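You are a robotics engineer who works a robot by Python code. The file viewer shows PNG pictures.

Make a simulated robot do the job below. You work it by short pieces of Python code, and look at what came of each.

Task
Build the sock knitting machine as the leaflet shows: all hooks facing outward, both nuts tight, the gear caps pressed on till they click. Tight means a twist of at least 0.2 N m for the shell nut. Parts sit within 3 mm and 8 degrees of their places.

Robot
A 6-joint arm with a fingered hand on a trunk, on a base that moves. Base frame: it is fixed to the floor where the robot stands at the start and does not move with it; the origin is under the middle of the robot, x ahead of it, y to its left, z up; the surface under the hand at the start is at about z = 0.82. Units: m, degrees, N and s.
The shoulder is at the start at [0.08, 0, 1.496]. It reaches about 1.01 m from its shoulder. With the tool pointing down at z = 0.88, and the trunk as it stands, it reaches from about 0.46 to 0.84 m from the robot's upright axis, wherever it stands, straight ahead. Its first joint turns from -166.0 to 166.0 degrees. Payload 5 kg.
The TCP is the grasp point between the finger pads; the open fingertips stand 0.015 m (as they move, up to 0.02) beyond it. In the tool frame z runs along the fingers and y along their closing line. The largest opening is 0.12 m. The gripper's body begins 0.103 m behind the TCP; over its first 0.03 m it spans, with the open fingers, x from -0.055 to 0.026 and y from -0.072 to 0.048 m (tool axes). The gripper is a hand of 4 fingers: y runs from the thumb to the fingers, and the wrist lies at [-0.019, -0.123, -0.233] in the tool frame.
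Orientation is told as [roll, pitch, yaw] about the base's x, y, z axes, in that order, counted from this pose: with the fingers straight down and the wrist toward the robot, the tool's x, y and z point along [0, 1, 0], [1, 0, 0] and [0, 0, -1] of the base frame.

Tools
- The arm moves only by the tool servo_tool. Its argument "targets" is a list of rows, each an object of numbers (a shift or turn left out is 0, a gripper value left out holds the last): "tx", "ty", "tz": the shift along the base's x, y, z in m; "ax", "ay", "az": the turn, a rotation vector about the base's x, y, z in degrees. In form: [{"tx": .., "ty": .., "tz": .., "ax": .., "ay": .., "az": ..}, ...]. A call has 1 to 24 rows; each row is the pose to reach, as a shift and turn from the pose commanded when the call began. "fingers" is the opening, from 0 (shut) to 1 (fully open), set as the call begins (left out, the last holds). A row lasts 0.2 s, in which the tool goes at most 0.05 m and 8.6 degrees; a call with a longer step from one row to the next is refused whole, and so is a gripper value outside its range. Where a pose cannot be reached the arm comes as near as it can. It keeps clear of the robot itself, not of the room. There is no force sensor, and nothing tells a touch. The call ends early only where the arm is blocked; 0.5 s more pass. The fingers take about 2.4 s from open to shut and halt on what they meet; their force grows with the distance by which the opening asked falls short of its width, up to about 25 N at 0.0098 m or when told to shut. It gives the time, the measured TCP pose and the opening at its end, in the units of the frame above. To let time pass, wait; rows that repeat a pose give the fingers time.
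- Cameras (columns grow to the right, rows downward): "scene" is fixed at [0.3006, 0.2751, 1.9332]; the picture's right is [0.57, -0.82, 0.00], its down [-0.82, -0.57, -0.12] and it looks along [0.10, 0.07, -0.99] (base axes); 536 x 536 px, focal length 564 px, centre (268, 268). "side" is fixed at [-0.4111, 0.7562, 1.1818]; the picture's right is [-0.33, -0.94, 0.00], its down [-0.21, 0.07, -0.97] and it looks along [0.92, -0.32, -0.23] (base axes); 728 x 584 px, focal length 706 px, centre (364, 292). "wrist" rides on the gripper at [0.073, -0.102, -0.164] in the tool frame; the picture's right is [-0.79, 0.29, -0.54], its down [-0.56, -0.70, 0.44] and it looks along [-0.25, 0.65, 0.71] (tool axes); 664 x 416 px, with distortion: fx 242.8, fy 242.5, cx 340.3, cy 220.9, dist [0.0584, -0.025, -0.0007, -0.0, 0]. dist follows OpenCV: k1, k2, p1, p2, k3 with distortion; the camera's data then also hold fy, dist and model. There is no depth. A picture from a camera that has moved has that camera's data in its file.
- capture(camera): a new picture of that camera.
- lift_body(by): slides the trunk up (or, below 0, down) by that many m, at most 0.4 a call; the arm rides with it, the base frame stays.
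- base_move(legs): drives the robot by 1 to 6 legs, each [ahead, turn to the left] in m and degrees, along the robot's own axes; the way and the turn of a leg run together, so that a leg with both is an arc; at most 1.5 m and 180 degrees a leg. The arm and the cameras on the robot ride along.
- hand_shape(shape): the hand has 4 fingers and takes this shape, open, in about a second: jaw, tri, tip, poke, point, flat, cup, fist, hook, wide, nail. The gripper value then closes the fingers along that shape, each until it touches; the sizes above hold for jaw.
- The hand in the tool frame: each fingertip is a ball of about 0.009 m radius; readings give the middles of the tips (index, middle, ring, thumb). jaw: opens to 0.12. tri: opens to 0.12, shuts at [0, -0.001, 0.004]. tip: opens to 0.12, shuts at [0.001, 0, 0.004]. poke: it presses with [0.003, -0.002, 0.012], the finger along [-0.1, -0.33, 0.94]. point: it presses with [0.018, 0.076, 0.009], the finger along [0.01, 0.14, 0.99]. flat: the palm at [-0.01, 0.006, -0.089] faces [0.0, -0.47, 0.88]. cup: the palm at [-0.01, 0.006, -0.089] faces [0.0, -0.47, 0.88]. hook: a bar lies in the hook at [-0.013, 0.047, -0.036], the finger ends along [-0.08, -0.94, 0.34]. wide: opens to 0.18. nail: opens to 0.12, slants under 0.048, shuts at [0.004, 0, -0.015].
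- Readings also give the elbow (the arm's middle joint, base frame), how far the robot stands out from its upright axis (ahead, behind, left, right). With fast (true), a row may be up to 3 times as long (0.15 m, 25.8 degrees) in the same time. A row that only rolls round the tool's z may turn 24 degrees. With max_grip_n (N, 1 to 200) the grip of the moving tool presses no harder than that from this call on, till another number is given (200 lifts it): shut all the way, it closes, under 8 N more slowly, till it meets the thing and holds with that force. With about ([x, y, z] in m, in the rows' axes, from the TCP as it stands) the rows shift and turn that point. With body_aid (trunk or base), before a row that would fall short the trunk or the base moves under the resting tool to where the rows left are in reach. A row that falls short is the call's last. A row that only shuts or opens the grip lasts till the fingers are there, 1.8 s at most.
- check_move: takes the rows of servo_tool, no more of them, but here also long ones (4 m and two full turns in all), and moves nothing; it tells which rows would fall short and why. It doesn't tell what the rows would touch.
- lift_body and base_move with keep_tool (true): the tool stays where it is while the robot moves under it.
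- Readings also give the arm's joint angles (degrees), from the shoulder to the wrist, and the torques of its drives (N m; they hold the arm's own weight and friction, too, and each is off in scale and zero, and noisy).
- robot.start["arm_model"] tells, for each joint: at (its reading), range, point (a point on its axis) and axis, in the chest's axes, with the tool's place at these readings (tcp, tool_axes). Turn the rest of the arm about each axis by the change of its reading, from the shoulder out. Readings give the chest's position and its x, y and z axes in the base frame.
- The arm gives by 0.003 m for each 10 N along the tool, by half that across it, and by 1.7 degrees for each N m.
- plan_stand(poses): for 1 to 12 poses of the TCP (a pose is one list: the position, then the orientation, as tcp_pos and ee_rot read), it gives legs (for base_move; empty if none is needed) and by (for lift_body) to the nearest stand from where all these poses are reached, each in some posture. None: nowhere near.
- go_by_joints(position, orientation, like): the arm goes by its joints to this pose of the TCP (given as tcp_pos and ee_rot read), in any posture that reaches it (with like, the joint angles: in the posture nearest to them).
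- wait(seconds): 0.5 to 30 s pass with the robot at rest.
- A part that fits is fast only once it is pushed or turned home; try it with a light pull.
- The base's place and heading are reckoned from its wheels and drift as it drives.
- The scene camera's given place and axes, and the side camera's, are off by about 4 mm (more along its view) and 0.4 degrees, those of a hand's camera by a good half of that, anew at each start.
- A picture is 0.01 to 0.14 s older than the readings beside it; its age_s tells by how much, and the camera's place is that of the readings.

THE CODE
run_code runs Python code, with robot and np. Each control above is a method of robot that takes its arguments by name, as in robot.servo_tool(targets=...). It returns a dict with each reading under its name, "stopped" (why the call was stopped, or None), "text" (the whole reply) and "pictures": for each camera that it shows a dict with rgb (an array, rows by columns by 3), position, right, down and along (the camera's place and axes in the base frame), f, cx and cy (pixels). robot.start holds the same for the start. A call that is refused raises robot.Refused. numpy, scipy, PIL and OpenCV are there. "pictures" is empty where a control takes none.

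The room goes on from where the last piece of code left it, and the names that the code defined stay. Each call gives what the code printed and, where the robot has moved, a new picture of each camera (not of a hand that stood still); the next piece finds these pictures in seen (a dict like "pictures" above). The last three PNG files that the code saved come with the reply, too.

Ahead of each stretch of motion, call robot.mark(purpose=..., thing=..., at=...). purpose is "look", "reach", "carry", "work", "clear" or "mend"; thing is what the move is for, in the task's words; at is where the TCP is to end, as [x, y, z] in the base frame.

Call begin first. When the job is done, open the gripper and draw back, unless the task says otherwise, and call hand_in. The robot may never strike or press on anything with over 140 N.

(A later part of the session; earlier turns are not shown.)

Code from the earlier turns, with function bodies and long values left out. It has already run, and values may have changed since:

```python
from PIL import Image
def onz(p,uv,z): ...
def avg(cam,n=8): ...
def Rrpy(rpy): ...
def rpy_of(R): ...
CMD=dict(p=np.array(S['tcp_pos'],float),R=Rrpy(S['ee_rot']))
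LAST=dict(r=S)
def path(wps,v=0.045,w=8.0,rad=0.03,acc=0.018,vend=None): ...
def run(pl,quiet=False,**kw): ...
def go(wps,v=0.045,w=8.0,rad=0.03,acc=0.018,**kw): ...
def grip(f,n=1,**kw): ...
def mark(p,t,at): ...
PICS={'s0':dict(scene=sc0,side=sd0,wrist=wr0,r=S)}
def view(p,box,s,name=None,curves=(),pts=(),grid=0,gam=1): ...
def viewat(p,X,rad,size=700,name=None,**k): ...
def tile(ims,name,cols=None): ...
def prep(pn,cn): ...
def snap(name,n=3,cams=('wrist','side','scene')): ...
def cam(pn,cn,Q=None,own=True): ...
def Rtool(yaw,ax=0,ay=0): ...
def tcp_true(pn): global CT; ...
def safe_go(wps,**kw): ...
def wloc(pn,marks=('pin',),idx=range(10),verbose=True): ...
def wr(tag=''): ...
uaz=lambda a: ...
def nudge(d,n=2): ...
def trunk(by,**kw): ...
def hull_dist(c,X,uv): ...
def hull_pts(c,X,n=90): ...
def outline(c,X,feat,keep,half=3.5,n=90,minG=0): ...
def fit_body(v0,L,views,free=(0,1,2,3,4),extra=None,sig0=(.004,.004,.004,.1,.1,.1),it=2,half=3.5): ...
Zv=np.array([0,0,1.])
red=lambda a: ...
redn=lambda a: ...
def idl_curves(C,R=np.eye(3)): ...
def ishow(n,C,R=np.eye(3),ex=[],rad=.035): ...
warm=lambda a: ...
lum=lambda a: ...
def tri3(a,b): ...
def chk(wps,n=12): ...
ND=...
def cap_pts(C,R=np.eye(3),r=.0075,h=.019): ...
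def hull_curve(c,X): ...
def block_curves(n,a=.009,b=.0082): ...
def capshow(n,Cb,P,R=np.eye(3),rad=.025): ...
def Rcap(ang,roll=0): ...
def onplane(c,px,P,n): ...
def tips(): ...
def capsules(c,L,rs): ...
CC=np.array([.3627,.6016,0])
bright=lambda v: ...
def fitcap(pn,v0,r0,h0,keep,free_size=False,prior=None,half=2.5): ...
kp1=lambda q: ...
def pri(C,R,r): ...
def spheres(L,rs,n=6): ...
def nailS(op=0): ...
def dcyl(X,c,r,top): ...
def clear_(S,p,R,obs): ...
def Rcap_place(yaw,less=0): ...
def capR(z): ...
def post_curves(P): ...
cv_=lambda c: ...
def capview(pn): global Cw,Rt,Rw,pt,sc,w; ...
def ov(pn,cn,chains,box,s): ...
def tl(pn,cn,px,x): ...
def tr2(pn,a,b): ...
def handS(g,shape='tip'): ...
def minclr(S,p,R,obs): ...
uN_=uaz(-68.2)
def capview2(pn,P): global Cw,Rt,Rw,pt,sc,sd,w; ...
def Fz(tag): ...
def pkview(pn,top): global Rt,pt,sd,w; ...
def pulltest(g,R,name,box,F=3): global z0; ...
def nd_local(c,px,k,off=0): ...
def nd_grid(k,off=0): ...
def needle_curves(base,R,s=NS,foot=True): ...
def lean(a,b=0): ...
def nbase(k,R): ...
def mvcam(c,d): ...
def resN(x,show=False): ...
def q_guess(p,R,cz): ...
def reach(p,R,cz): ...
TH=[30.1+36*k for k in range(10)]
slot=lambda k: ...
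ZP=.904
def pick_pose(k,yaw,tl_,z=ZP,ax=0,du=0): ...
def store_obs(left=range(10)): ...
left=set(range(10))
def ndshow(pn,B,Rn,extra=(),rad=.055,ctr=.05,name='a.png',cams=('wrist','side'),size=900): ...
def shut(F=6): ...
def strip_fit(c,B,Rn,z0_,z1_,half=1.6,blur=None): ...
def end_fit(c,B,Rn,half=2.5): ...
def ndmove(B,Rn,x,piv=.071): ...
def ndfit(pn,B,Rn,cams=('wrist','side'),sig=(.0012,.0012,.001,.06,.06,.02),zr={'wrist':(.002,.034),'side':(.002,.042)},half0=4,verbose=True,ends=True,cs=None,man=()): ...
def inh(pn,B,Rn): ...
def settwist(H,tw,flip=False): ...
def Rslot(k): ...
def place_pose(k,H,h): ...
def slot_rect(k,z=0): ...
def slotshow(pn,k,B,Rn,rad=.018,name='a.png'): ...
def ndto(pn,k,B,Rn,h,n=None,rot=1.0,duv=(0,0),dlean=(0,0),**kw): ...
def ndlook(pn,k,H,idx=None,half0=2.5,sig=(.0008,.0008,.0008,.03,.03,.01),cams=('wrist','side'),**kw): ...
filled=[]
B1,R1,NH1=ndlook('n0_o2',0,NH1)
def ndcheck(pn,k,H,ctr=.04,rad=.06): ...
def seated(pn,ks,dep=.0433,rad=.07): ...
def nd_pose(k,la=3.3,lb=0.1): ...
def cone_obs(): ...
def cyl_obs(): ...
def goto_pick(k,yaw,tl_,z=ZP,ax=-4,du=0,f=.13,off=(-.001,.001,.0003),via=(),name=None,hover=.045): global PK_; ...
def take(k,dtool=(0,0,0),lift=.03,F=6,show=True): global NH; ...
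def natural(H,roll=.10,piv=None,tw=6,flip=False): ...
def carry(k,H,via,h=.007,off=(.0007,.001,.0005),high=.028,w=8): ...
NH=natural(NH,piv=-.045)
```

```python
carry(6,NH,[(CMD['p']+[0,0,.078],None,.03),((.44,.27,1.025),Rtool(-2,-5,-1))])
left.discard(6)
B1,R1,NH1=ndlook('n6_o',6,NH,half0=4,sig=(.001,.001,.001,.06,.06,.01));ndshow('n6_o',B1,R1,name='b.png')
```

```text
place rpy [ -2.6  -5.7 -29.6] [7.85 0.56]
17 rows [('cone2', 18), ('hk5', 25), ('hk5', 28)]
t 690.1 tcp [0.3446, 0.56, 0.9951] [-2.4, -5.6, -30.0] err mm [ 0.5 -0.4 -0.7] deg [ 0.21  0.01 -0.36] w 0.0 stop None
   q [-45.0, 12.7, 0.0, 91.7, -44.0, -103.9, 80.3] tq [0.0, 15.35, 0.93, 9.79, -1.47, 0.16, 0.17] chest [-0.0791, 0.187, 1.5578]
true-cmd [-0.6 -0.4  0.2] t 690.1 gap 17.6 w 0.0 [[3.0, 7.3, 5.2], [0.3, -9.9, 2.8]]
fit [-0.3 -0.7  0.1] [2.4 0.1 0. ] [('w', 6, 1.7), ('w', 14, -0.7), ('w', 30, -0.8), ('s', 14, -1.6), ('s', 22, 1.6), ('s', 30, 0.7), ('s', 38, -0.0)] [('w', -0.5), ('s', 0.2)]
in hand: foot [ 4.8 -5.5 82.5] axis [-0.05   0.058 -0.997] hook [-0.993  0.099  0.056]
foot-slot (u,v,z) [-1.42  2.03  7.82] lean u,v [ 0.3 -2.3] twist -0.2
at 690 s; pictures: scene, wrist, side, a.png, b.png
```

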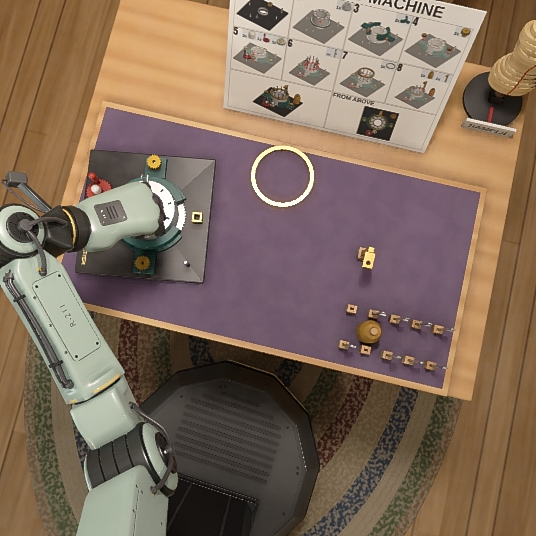

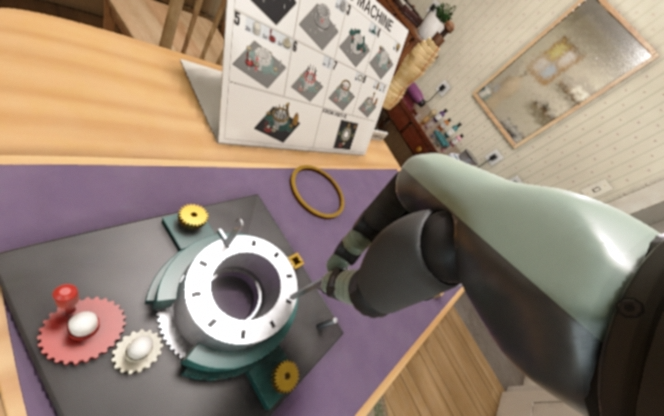

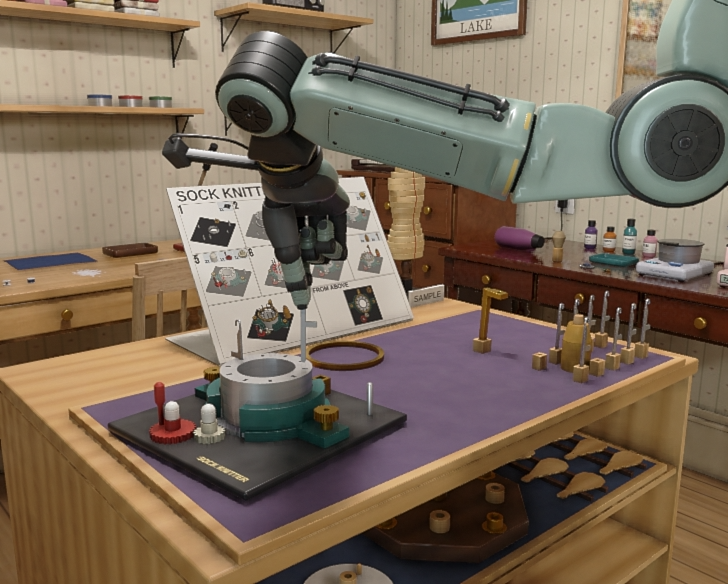

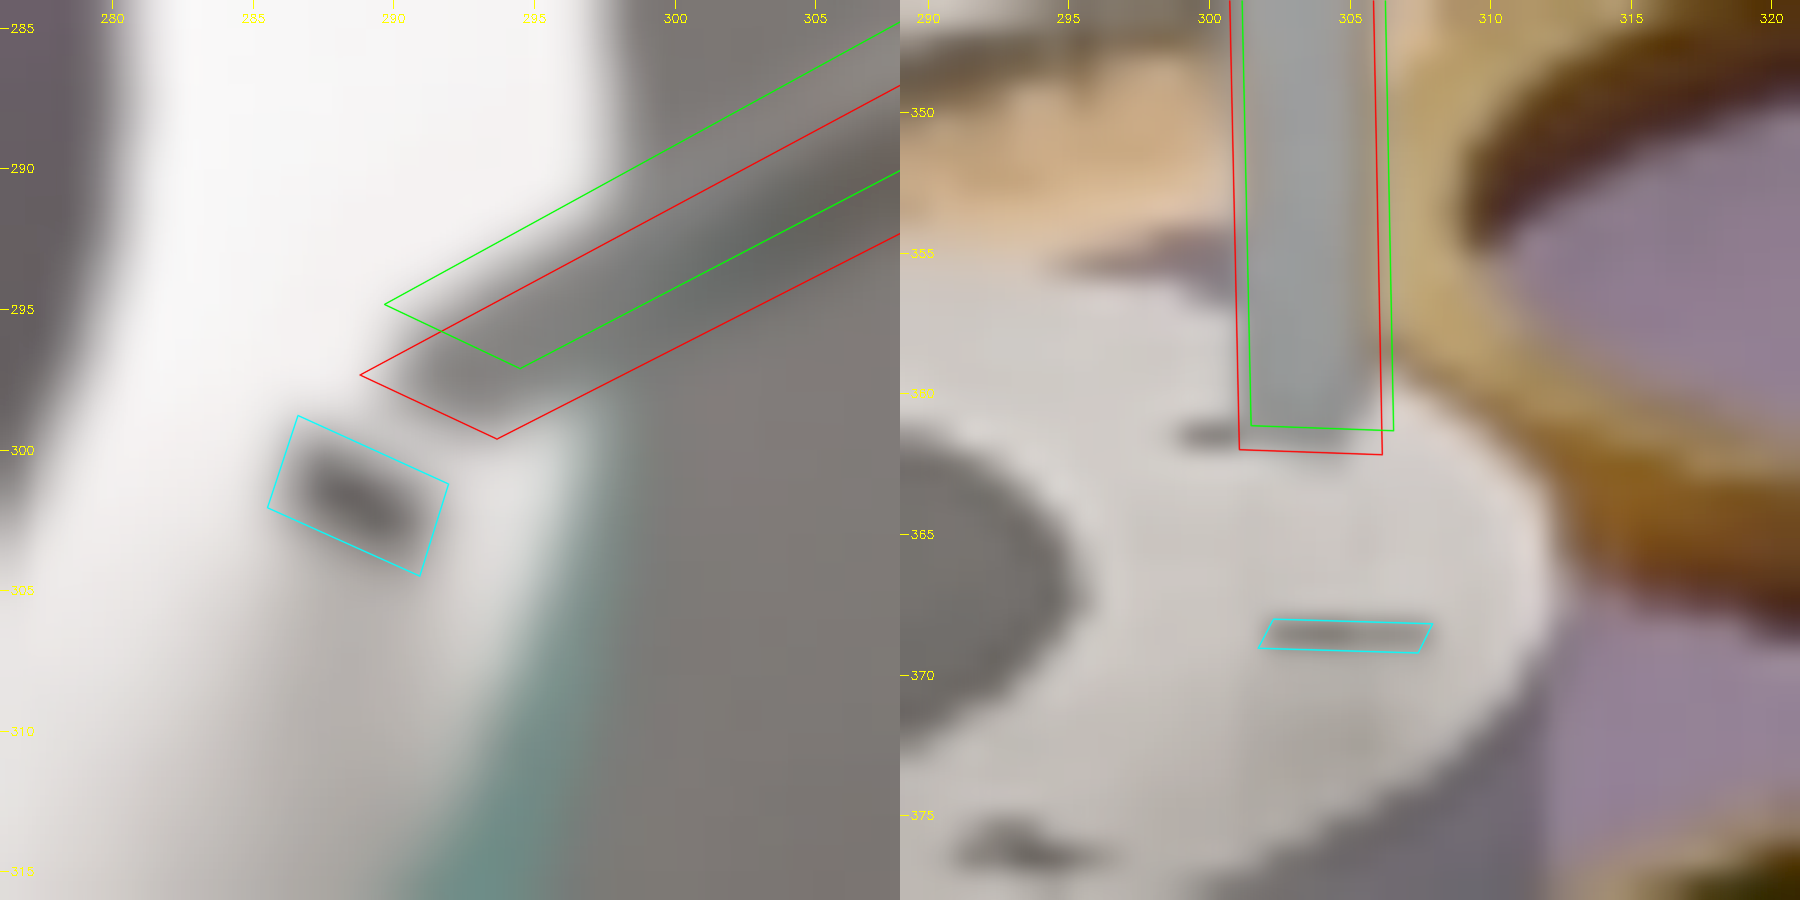

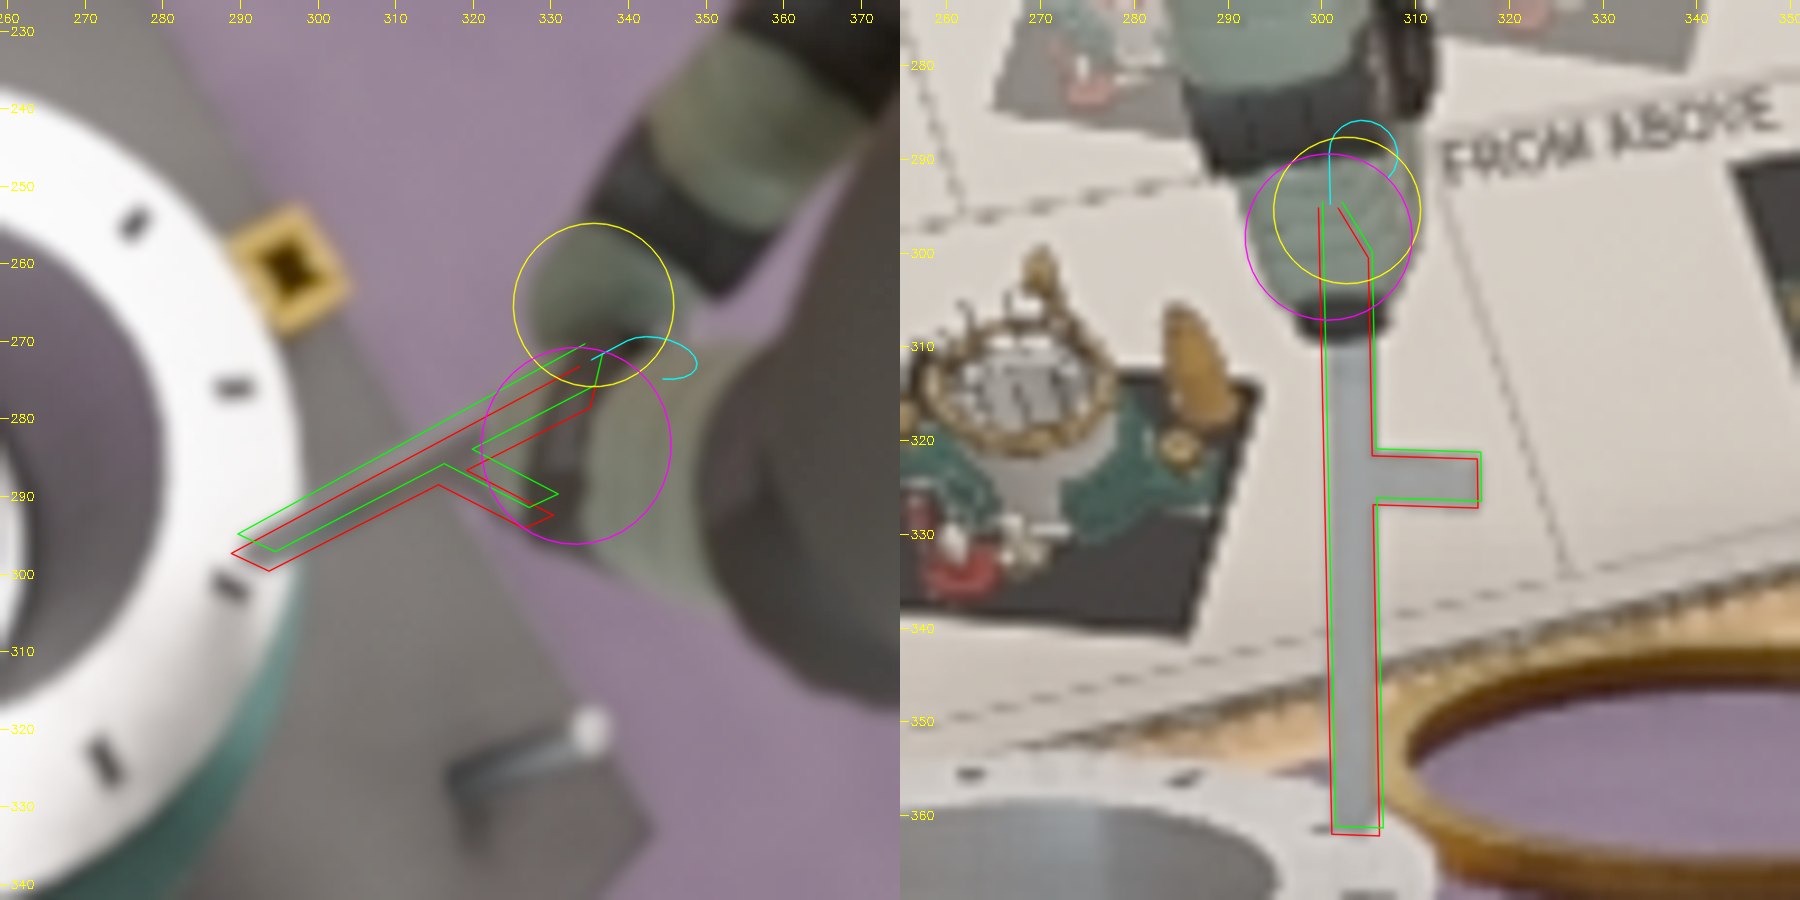

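```python
ndto('n6_o',6,B1,R1,.002)
B1,R1,NH2=ndlook('n6_o2',6,NH1,half0=1.5,sig=(.0003,.0003,.0003,.008,.008,.005),ends=False)
```

```text
true-cmd [-0.5 -0.6 -1.4] t 690.9 gap 17.6 w 0.0 [[3.0, 7.3, 5.2], [0.3, -9.9, 2.8]]
fit [0. 0. 0.] [0.1 0.1 0. ] [('w', 22, 1.9), ('w', 30, -1.1), ('s', 30, 0.5), ('s', 38, -0.5)] []
in hand: foot [ 4.8 -5.4 82.5] axis [-0.051  0.057 -0.997] hook [-0.993  0.099  0.057]
foot-slot (u,v,z) [ 0.6  -0.15  0.42] lean u,v [-0.2  0.2] twist -0.2
at 691 s; pictures: scene, wrist, side, a.png
```

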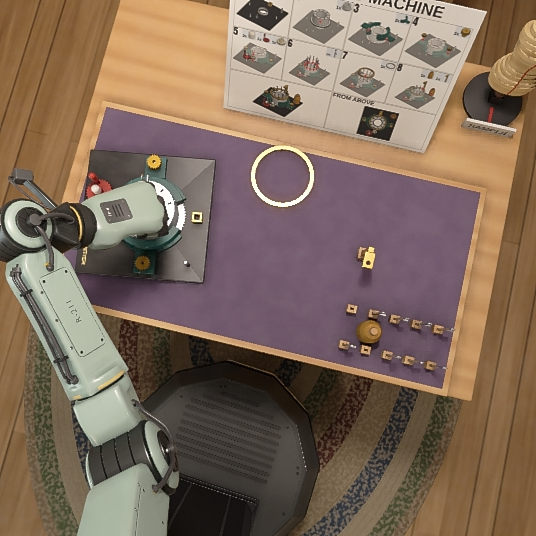

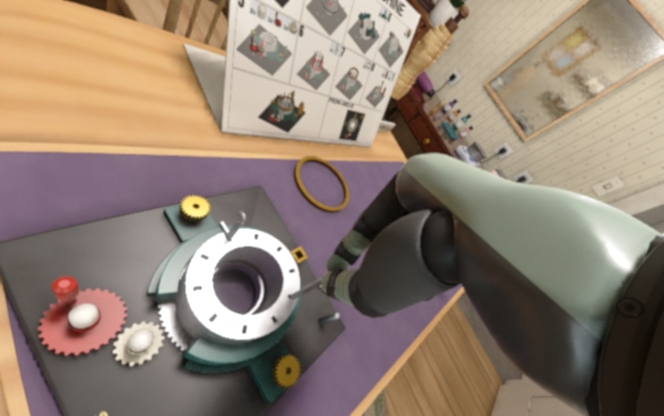

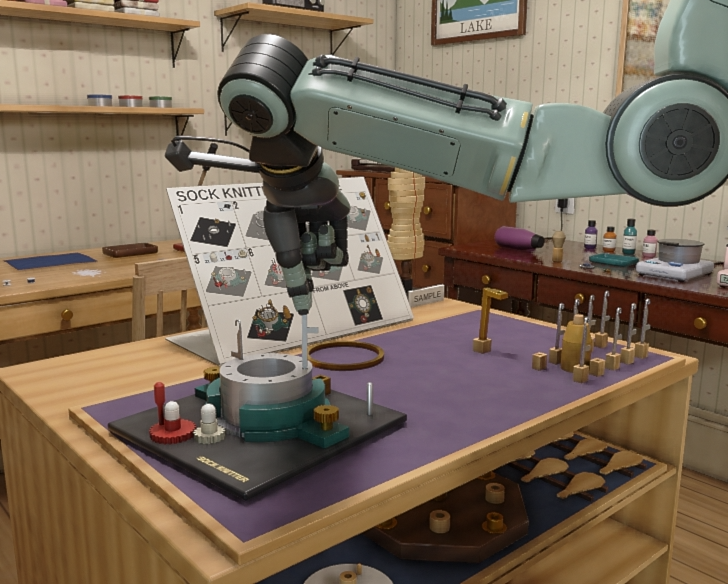

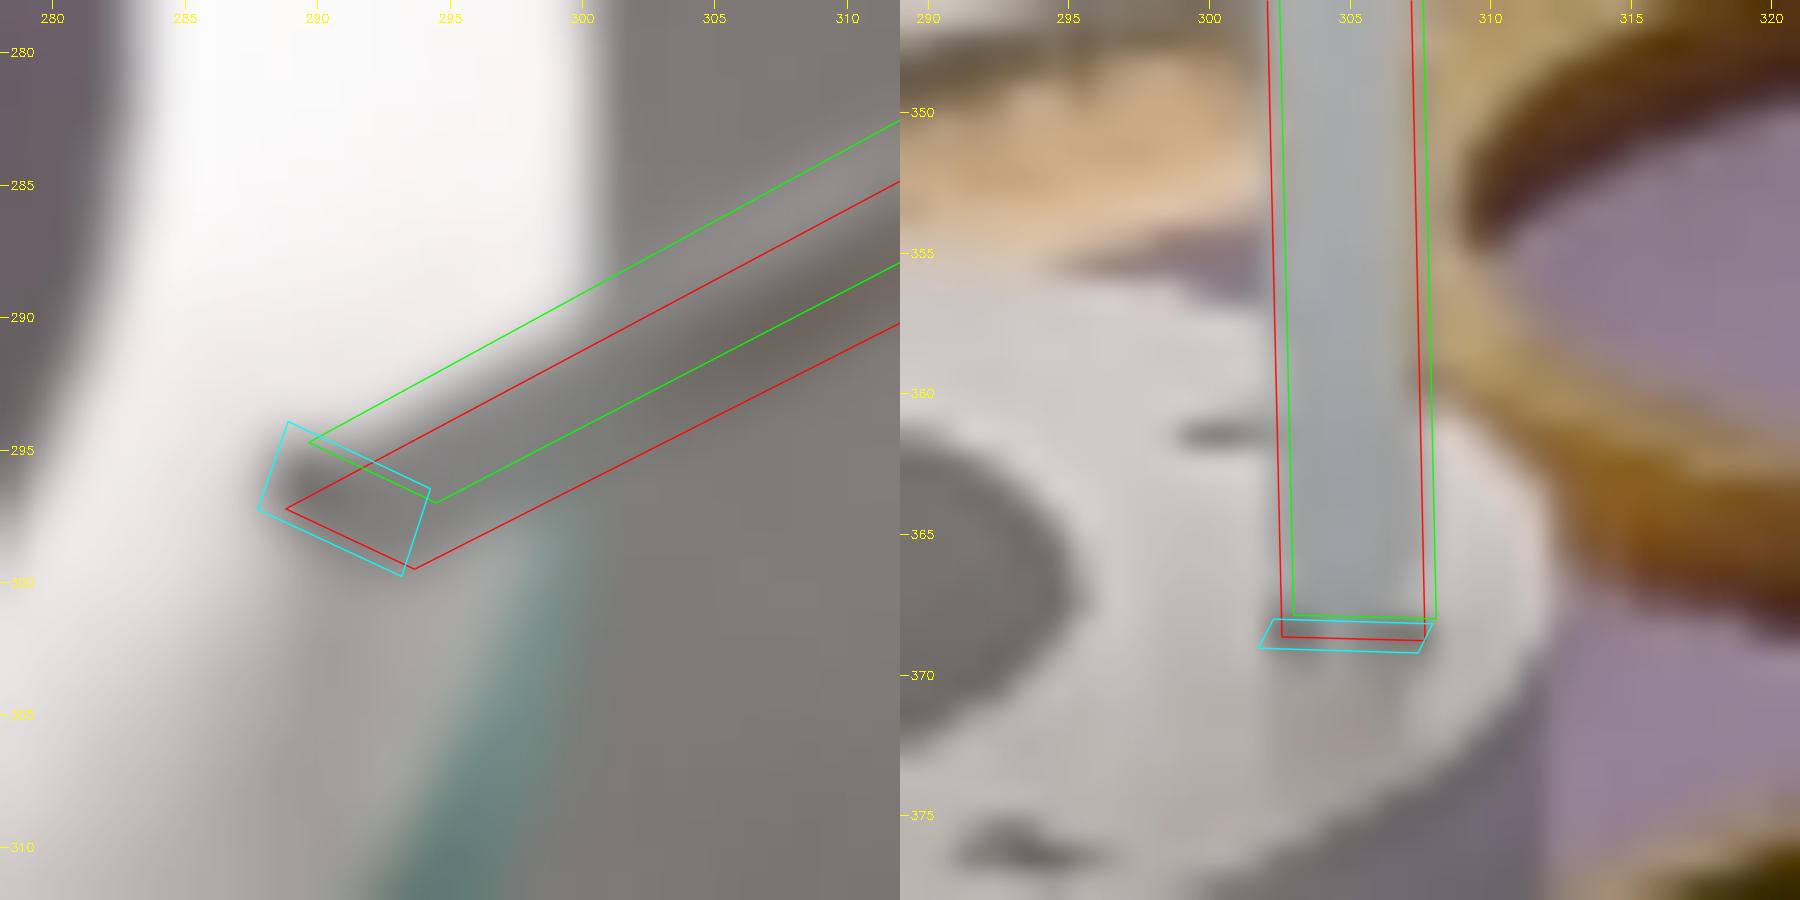

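```python
def Fdown(tag):
    F,_=wr(tag);return -(CMD['R']@F)[2]
def insert(k,B,depth=.0443,f=.07,up=.036,corr=True,clear=(0,0,0)):
    e=(B-slot(k));mark('carry','needle',CMD['p']+[0,0,-e[2]-depth]);c=-np.clip(e[:2]*1e3,-1,1)*(.7 if corr else 0)
    nudge([c[0],c[1],-e[2]*1e3-7.5],3)
    if Fdown('8mm')>2.8: print('NOT IN');return False
    go([(CMD['p']+[0,0,-(depth-.0075)],None,.012)],quiet=True);F=Fdown('seat')
    if F>7: print('HIGH FORCE');return False
    snap('s%d_in'%k,1,('wrist','side'))
    mark('clear','needle',CMD['p']+[0,0,up]);grip(f,1,quiet=True)
    go([(CMD['p']+[0,0,up]+np.array(clear),None,.015)],quiet=True);filled.append(k);seated('s%d_done'%k,filled);return True
insert(6,B1,up=.028)
```

```text
8mm t 691.8 yaw -30 F [ 0.2 -1.1  0.8] Tz -0.10 w 0.0 [[3.2, 5.2, 4.6], [-0.1, -7.9, 3.2]] err [-0.5 -0.7  1.5]
seat t 693.0 yaw -30 F [ 0.1 -0.1  1.8] Tz 0.06 w 0.0 [[3.2, 6.2, 4.8], [-0.1, -7.9, 3.2]] err [-0.6 -1.1  0.6]
at 696 s; pictures: scene, wrist, side, a.png
```

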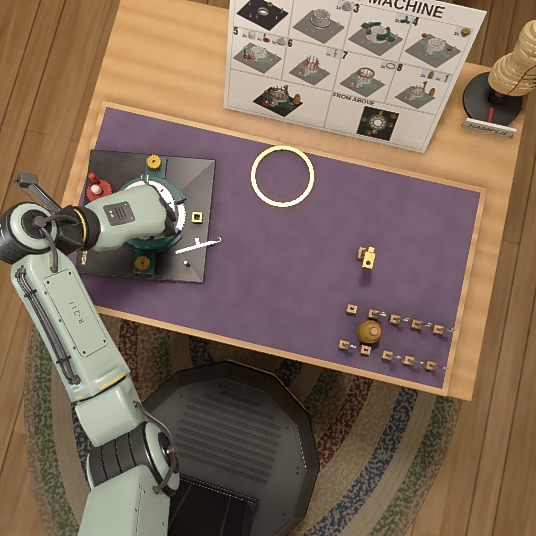

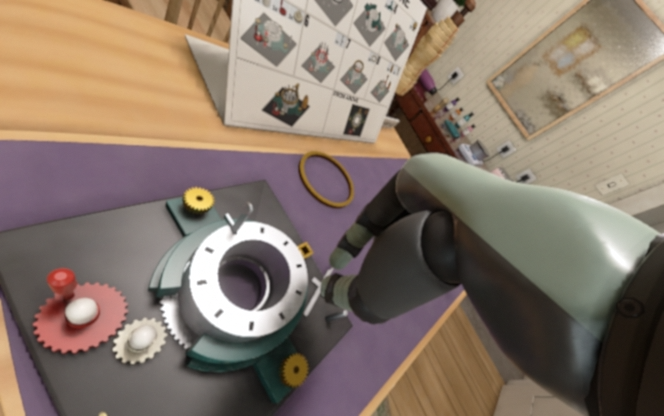

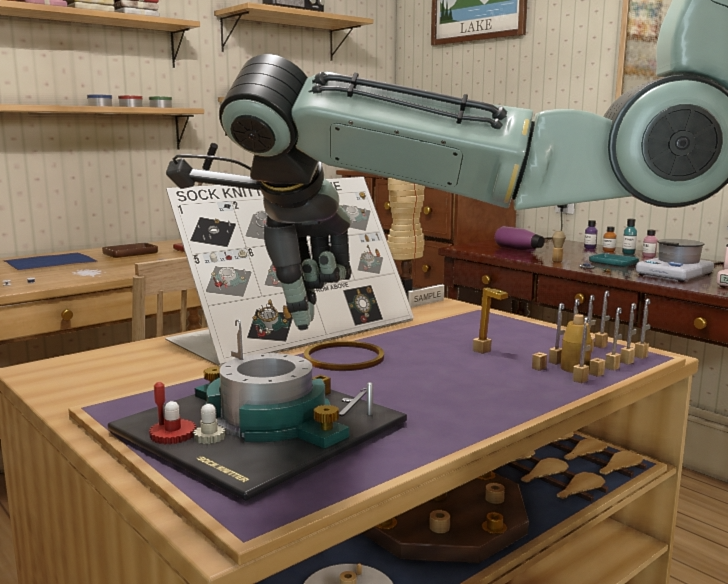

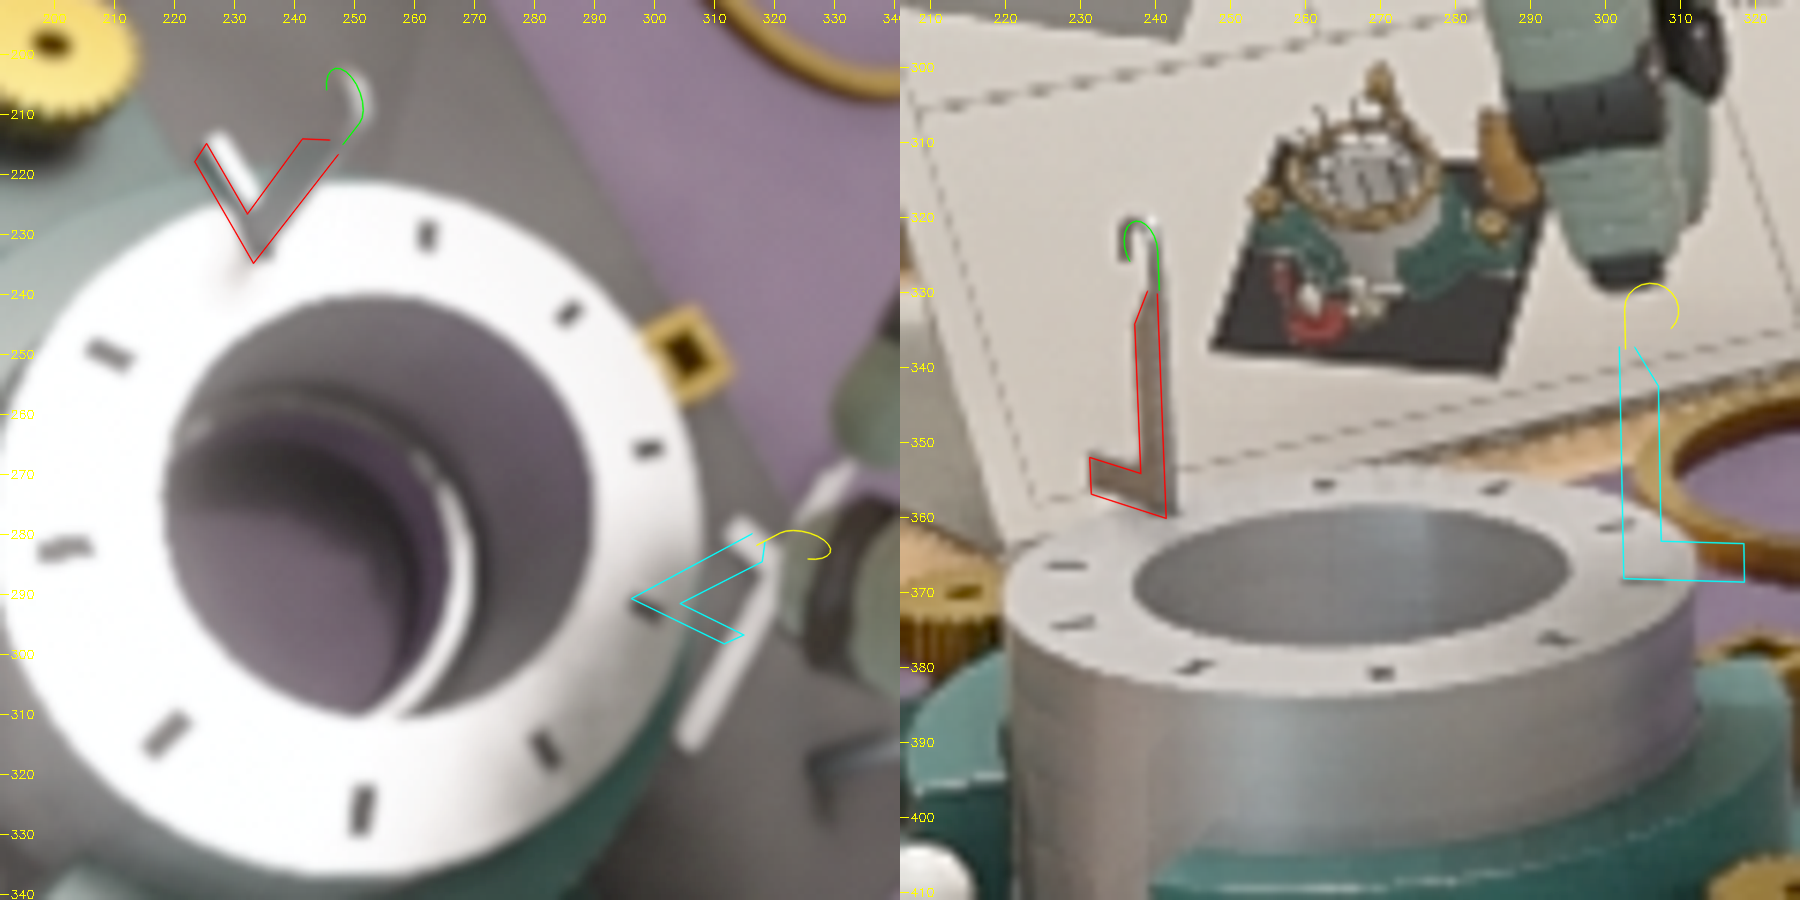

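```python
filled.remove(6)
snap('fl0',4);PICS['fl0']['side']=avg('side',4);PICS['fl0']['scene']=avg('scene',4);wloc('fl0',(),idx=range(1,10))
sc=cam('fl0','scene');sd=cam('fl0','side');w=cam('fl0','wrist')
tile([view(sc,(165,205,235,275),14,gam=.8,grid=5),view(sd,(325,370,385,425),16,gam=.7,grid=5)],'a.png')
tile([view(cam('s6_in','side'),(270,280,400,430),6,gam=.7,grid=10),view(cam('s6_in','wrist'),(270,230,400,360),7,gam=.7,grid=10)],'b.png')
```

```text
1:(0.05,0.04 q0.05) 2:(0.02,-0.03 q0.06) 3:(-0.09,0.02 q0.05) 4:(-0.01,0.00 q0.03) 5:(0.05,0.11 q0.04) 6:(0.10,-0.07 q0.05) 7:(-0.22,-0.01 q0.03) 8:(-0.06,0.03 q0.04) 9:(-0.10,0.10 q0.04) [] 
true-read [-1.45  0.75 -0.85] true-cmd [-1.08 -1.07 -1.4 ]
at 696 s; pictures: a.png, b.png
```

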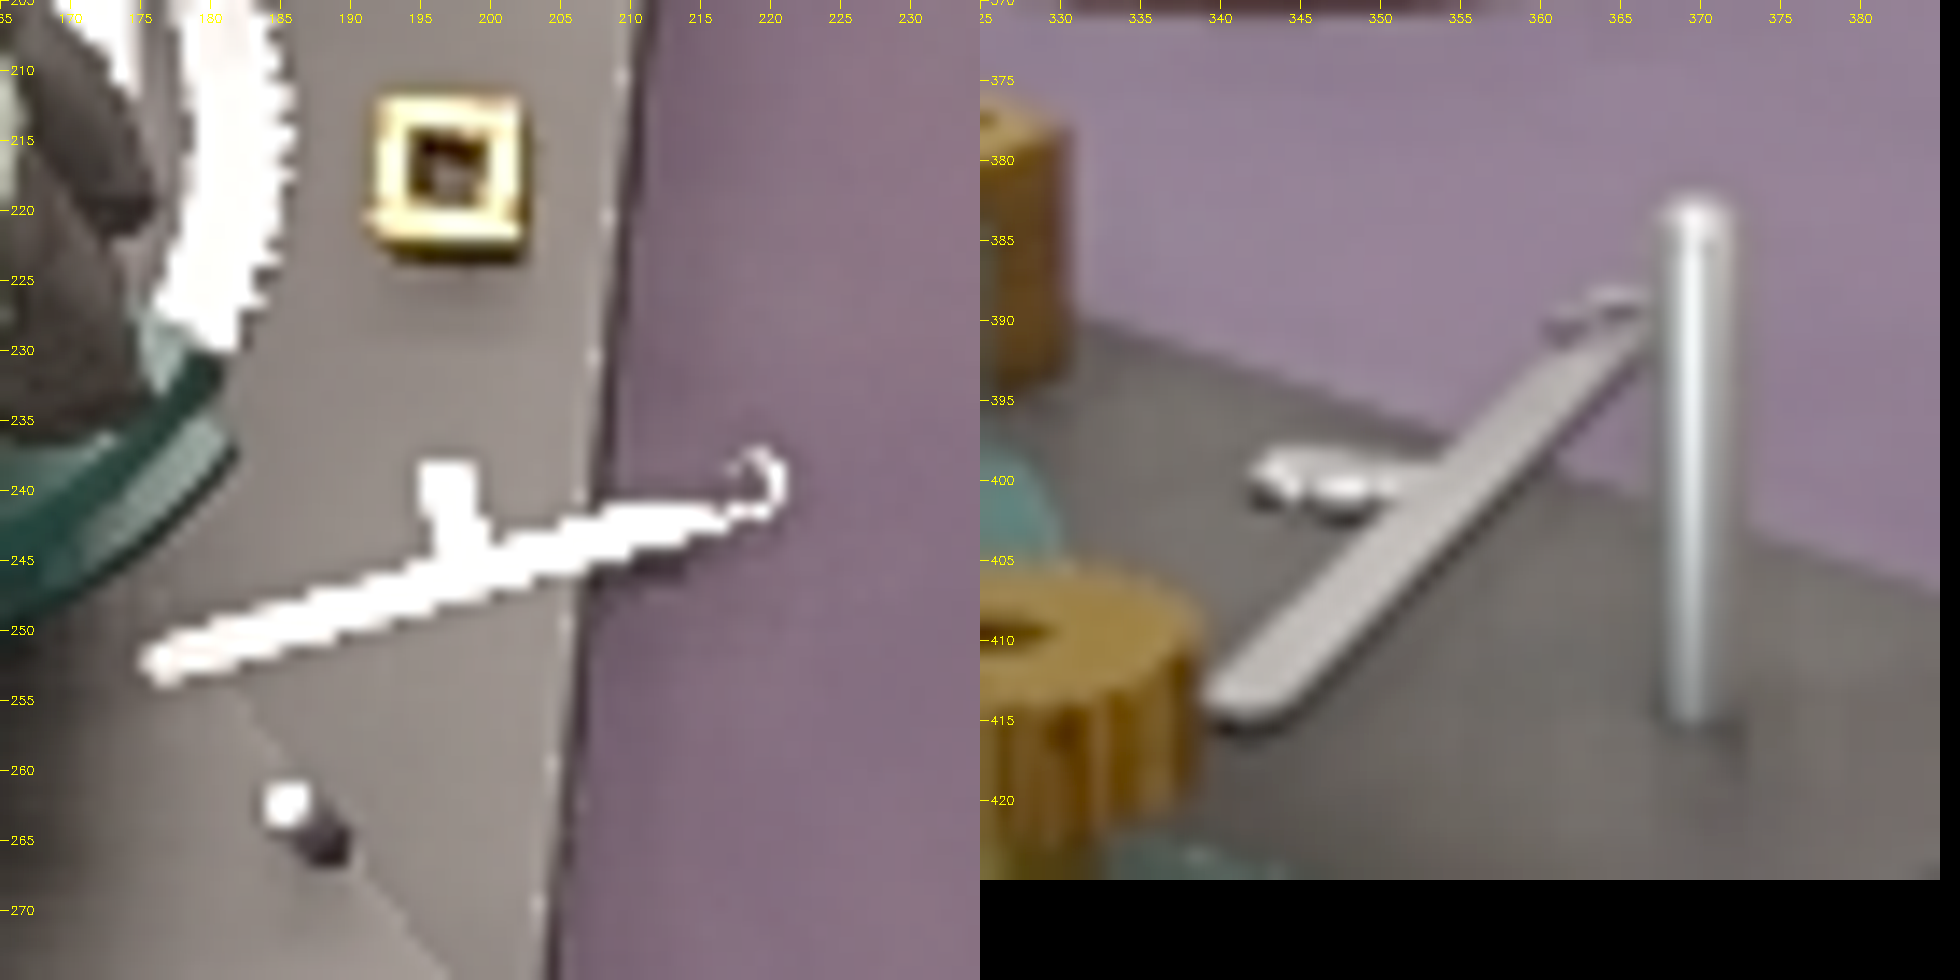

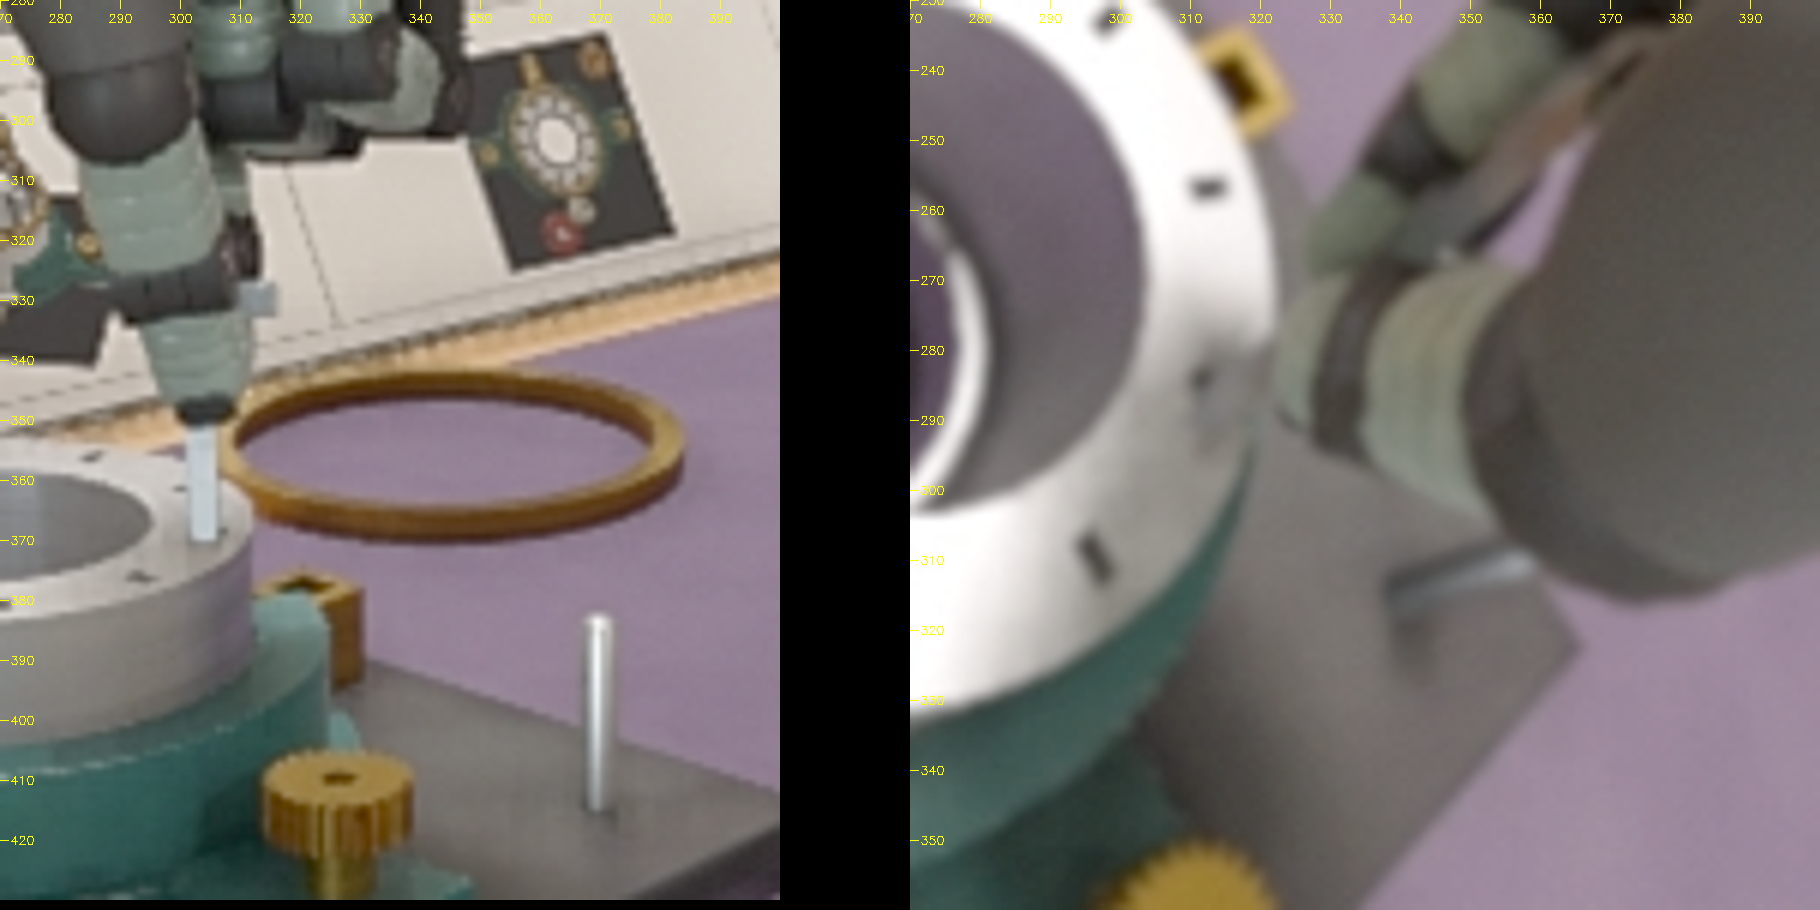

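```python
ZPL=.8465
f_=onz(sc,np.array([175.0,252.7]),ZPL+.0026);h_=onz(sc,np.array([212.0,243.0]),ZPL+.0026);ax_=(h_-f_)/np.linalg.norm(h_-f_);print(f_,np.degrees(np.arctan2(ax_[1],ax_[0])))
BL=f_-[0,0,.0013];RL=np.c_[np.cross(Zv,ax_),Zv,ax_];print(np.linalg.det(RL))
def sock_curves(C=np.array([.409,.523,.8676]),a=.0095,b=.005,ang=30):
    sq=np.array([[1,1],[1,-1],[-1,-1],[-1,1],[1,1]])@np.array([uaz(ang),uaz(ang+90)]);return [C+sq*a,C+sq*b,C+sq*a-[0,0,.0211]]
cv=needle_curves(BL,RL)[1:]+sock_curves()
tile([view(sc,(165,205,235,275),14,gam=1.3,grid=5,curves=cv),view(sd,(305,365,380,425),13,gam=.7,grid=5,curves=cv)],'a.png')
view(w,(285,230,350,325),11,'b.png',gam=.8,grid=5,curves=cv);
```

```text
[0.3302 0.5203 0.8491] -39.961009045190806
1.0
at 696 s; pictures: a.png, b.png
```

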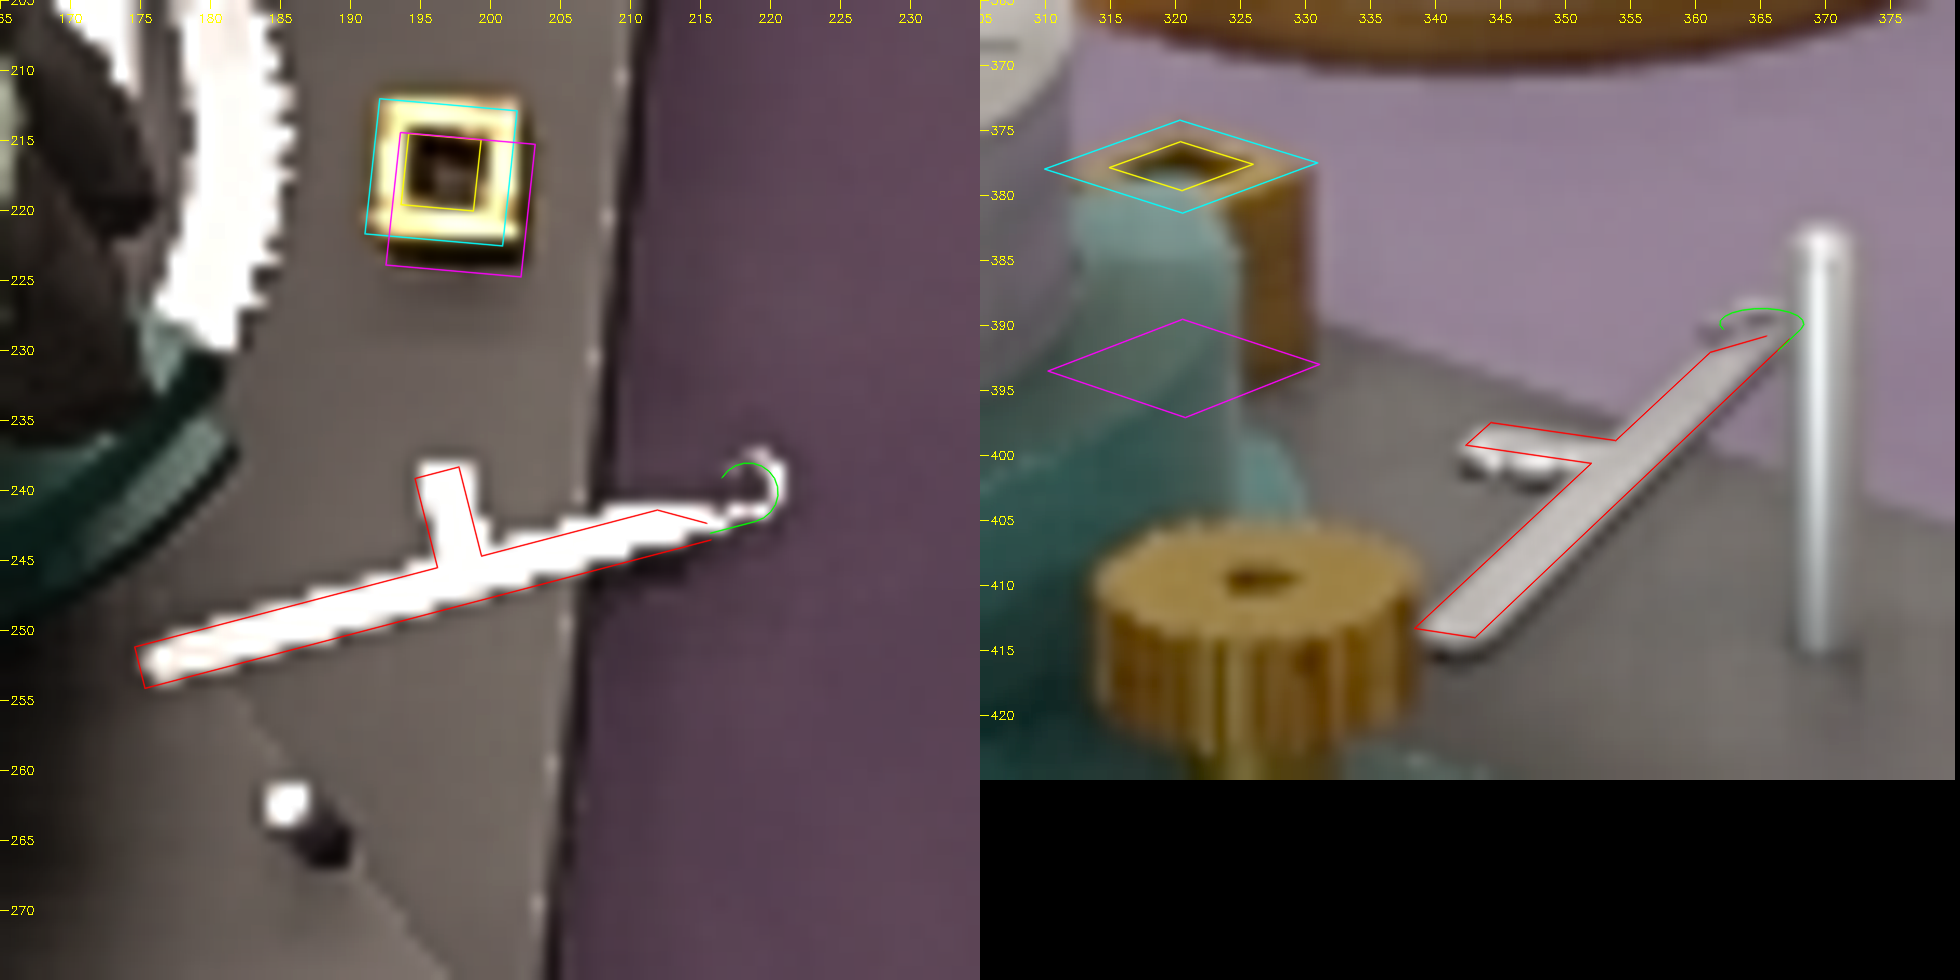

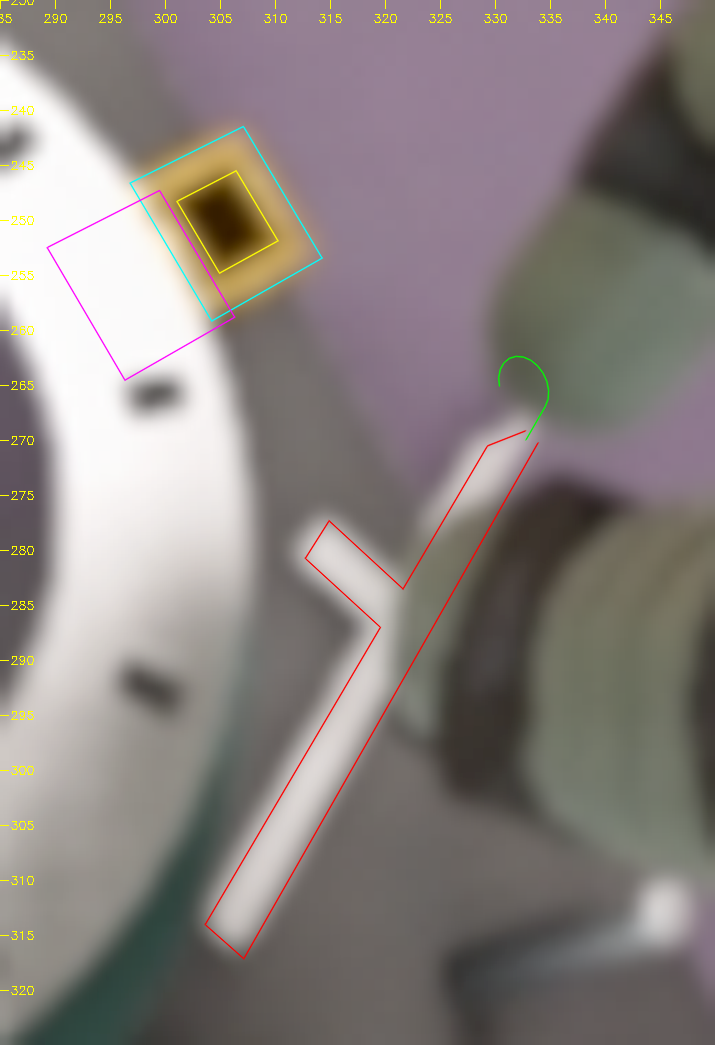

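```python
snap('rec0',3)
wloc('rec0',(),idx=range(1,10))
ims=[viewat(cam('rec0',cn),BL+RL[:,2]*.045,.08,650,gam=.75,grid=20,curves=needle_curves(BL,RL)+sock_curves()) for cn in('wrist','side','scene')]
tile(ims,'a.png')
Image.fromarray(PICS['rec0']['wrist']['rgb']).resize((1328,832),Image.BICUBIC).save('b.png')
Image.fromarray(PICS['rec0']['side']['rgb']).resize((1456,1168),Image.BICUBIC).save('c.png')
```

```text
1:(0.05,0.04 q0.04) 2:(0.02,-0.02 q0.05) 3:(-0.09,0.02 q0.04) 4:(-0.01,-0.00 q0.03) 5:(0.05,0.12 q0.04) 6:(0.10,-0.07 q0.05) 7:(-0.21,-0.01 q0.03) 8:(-0.07,0.02 q0.03) 9:(-0.10,0.11 q0.04) [] 
true-read [-1.45  0.75 -0.83] true-cmd [-1.08 -1.07 -1.39]
at 696 s; pictures: a.png, b.png, c.png
```

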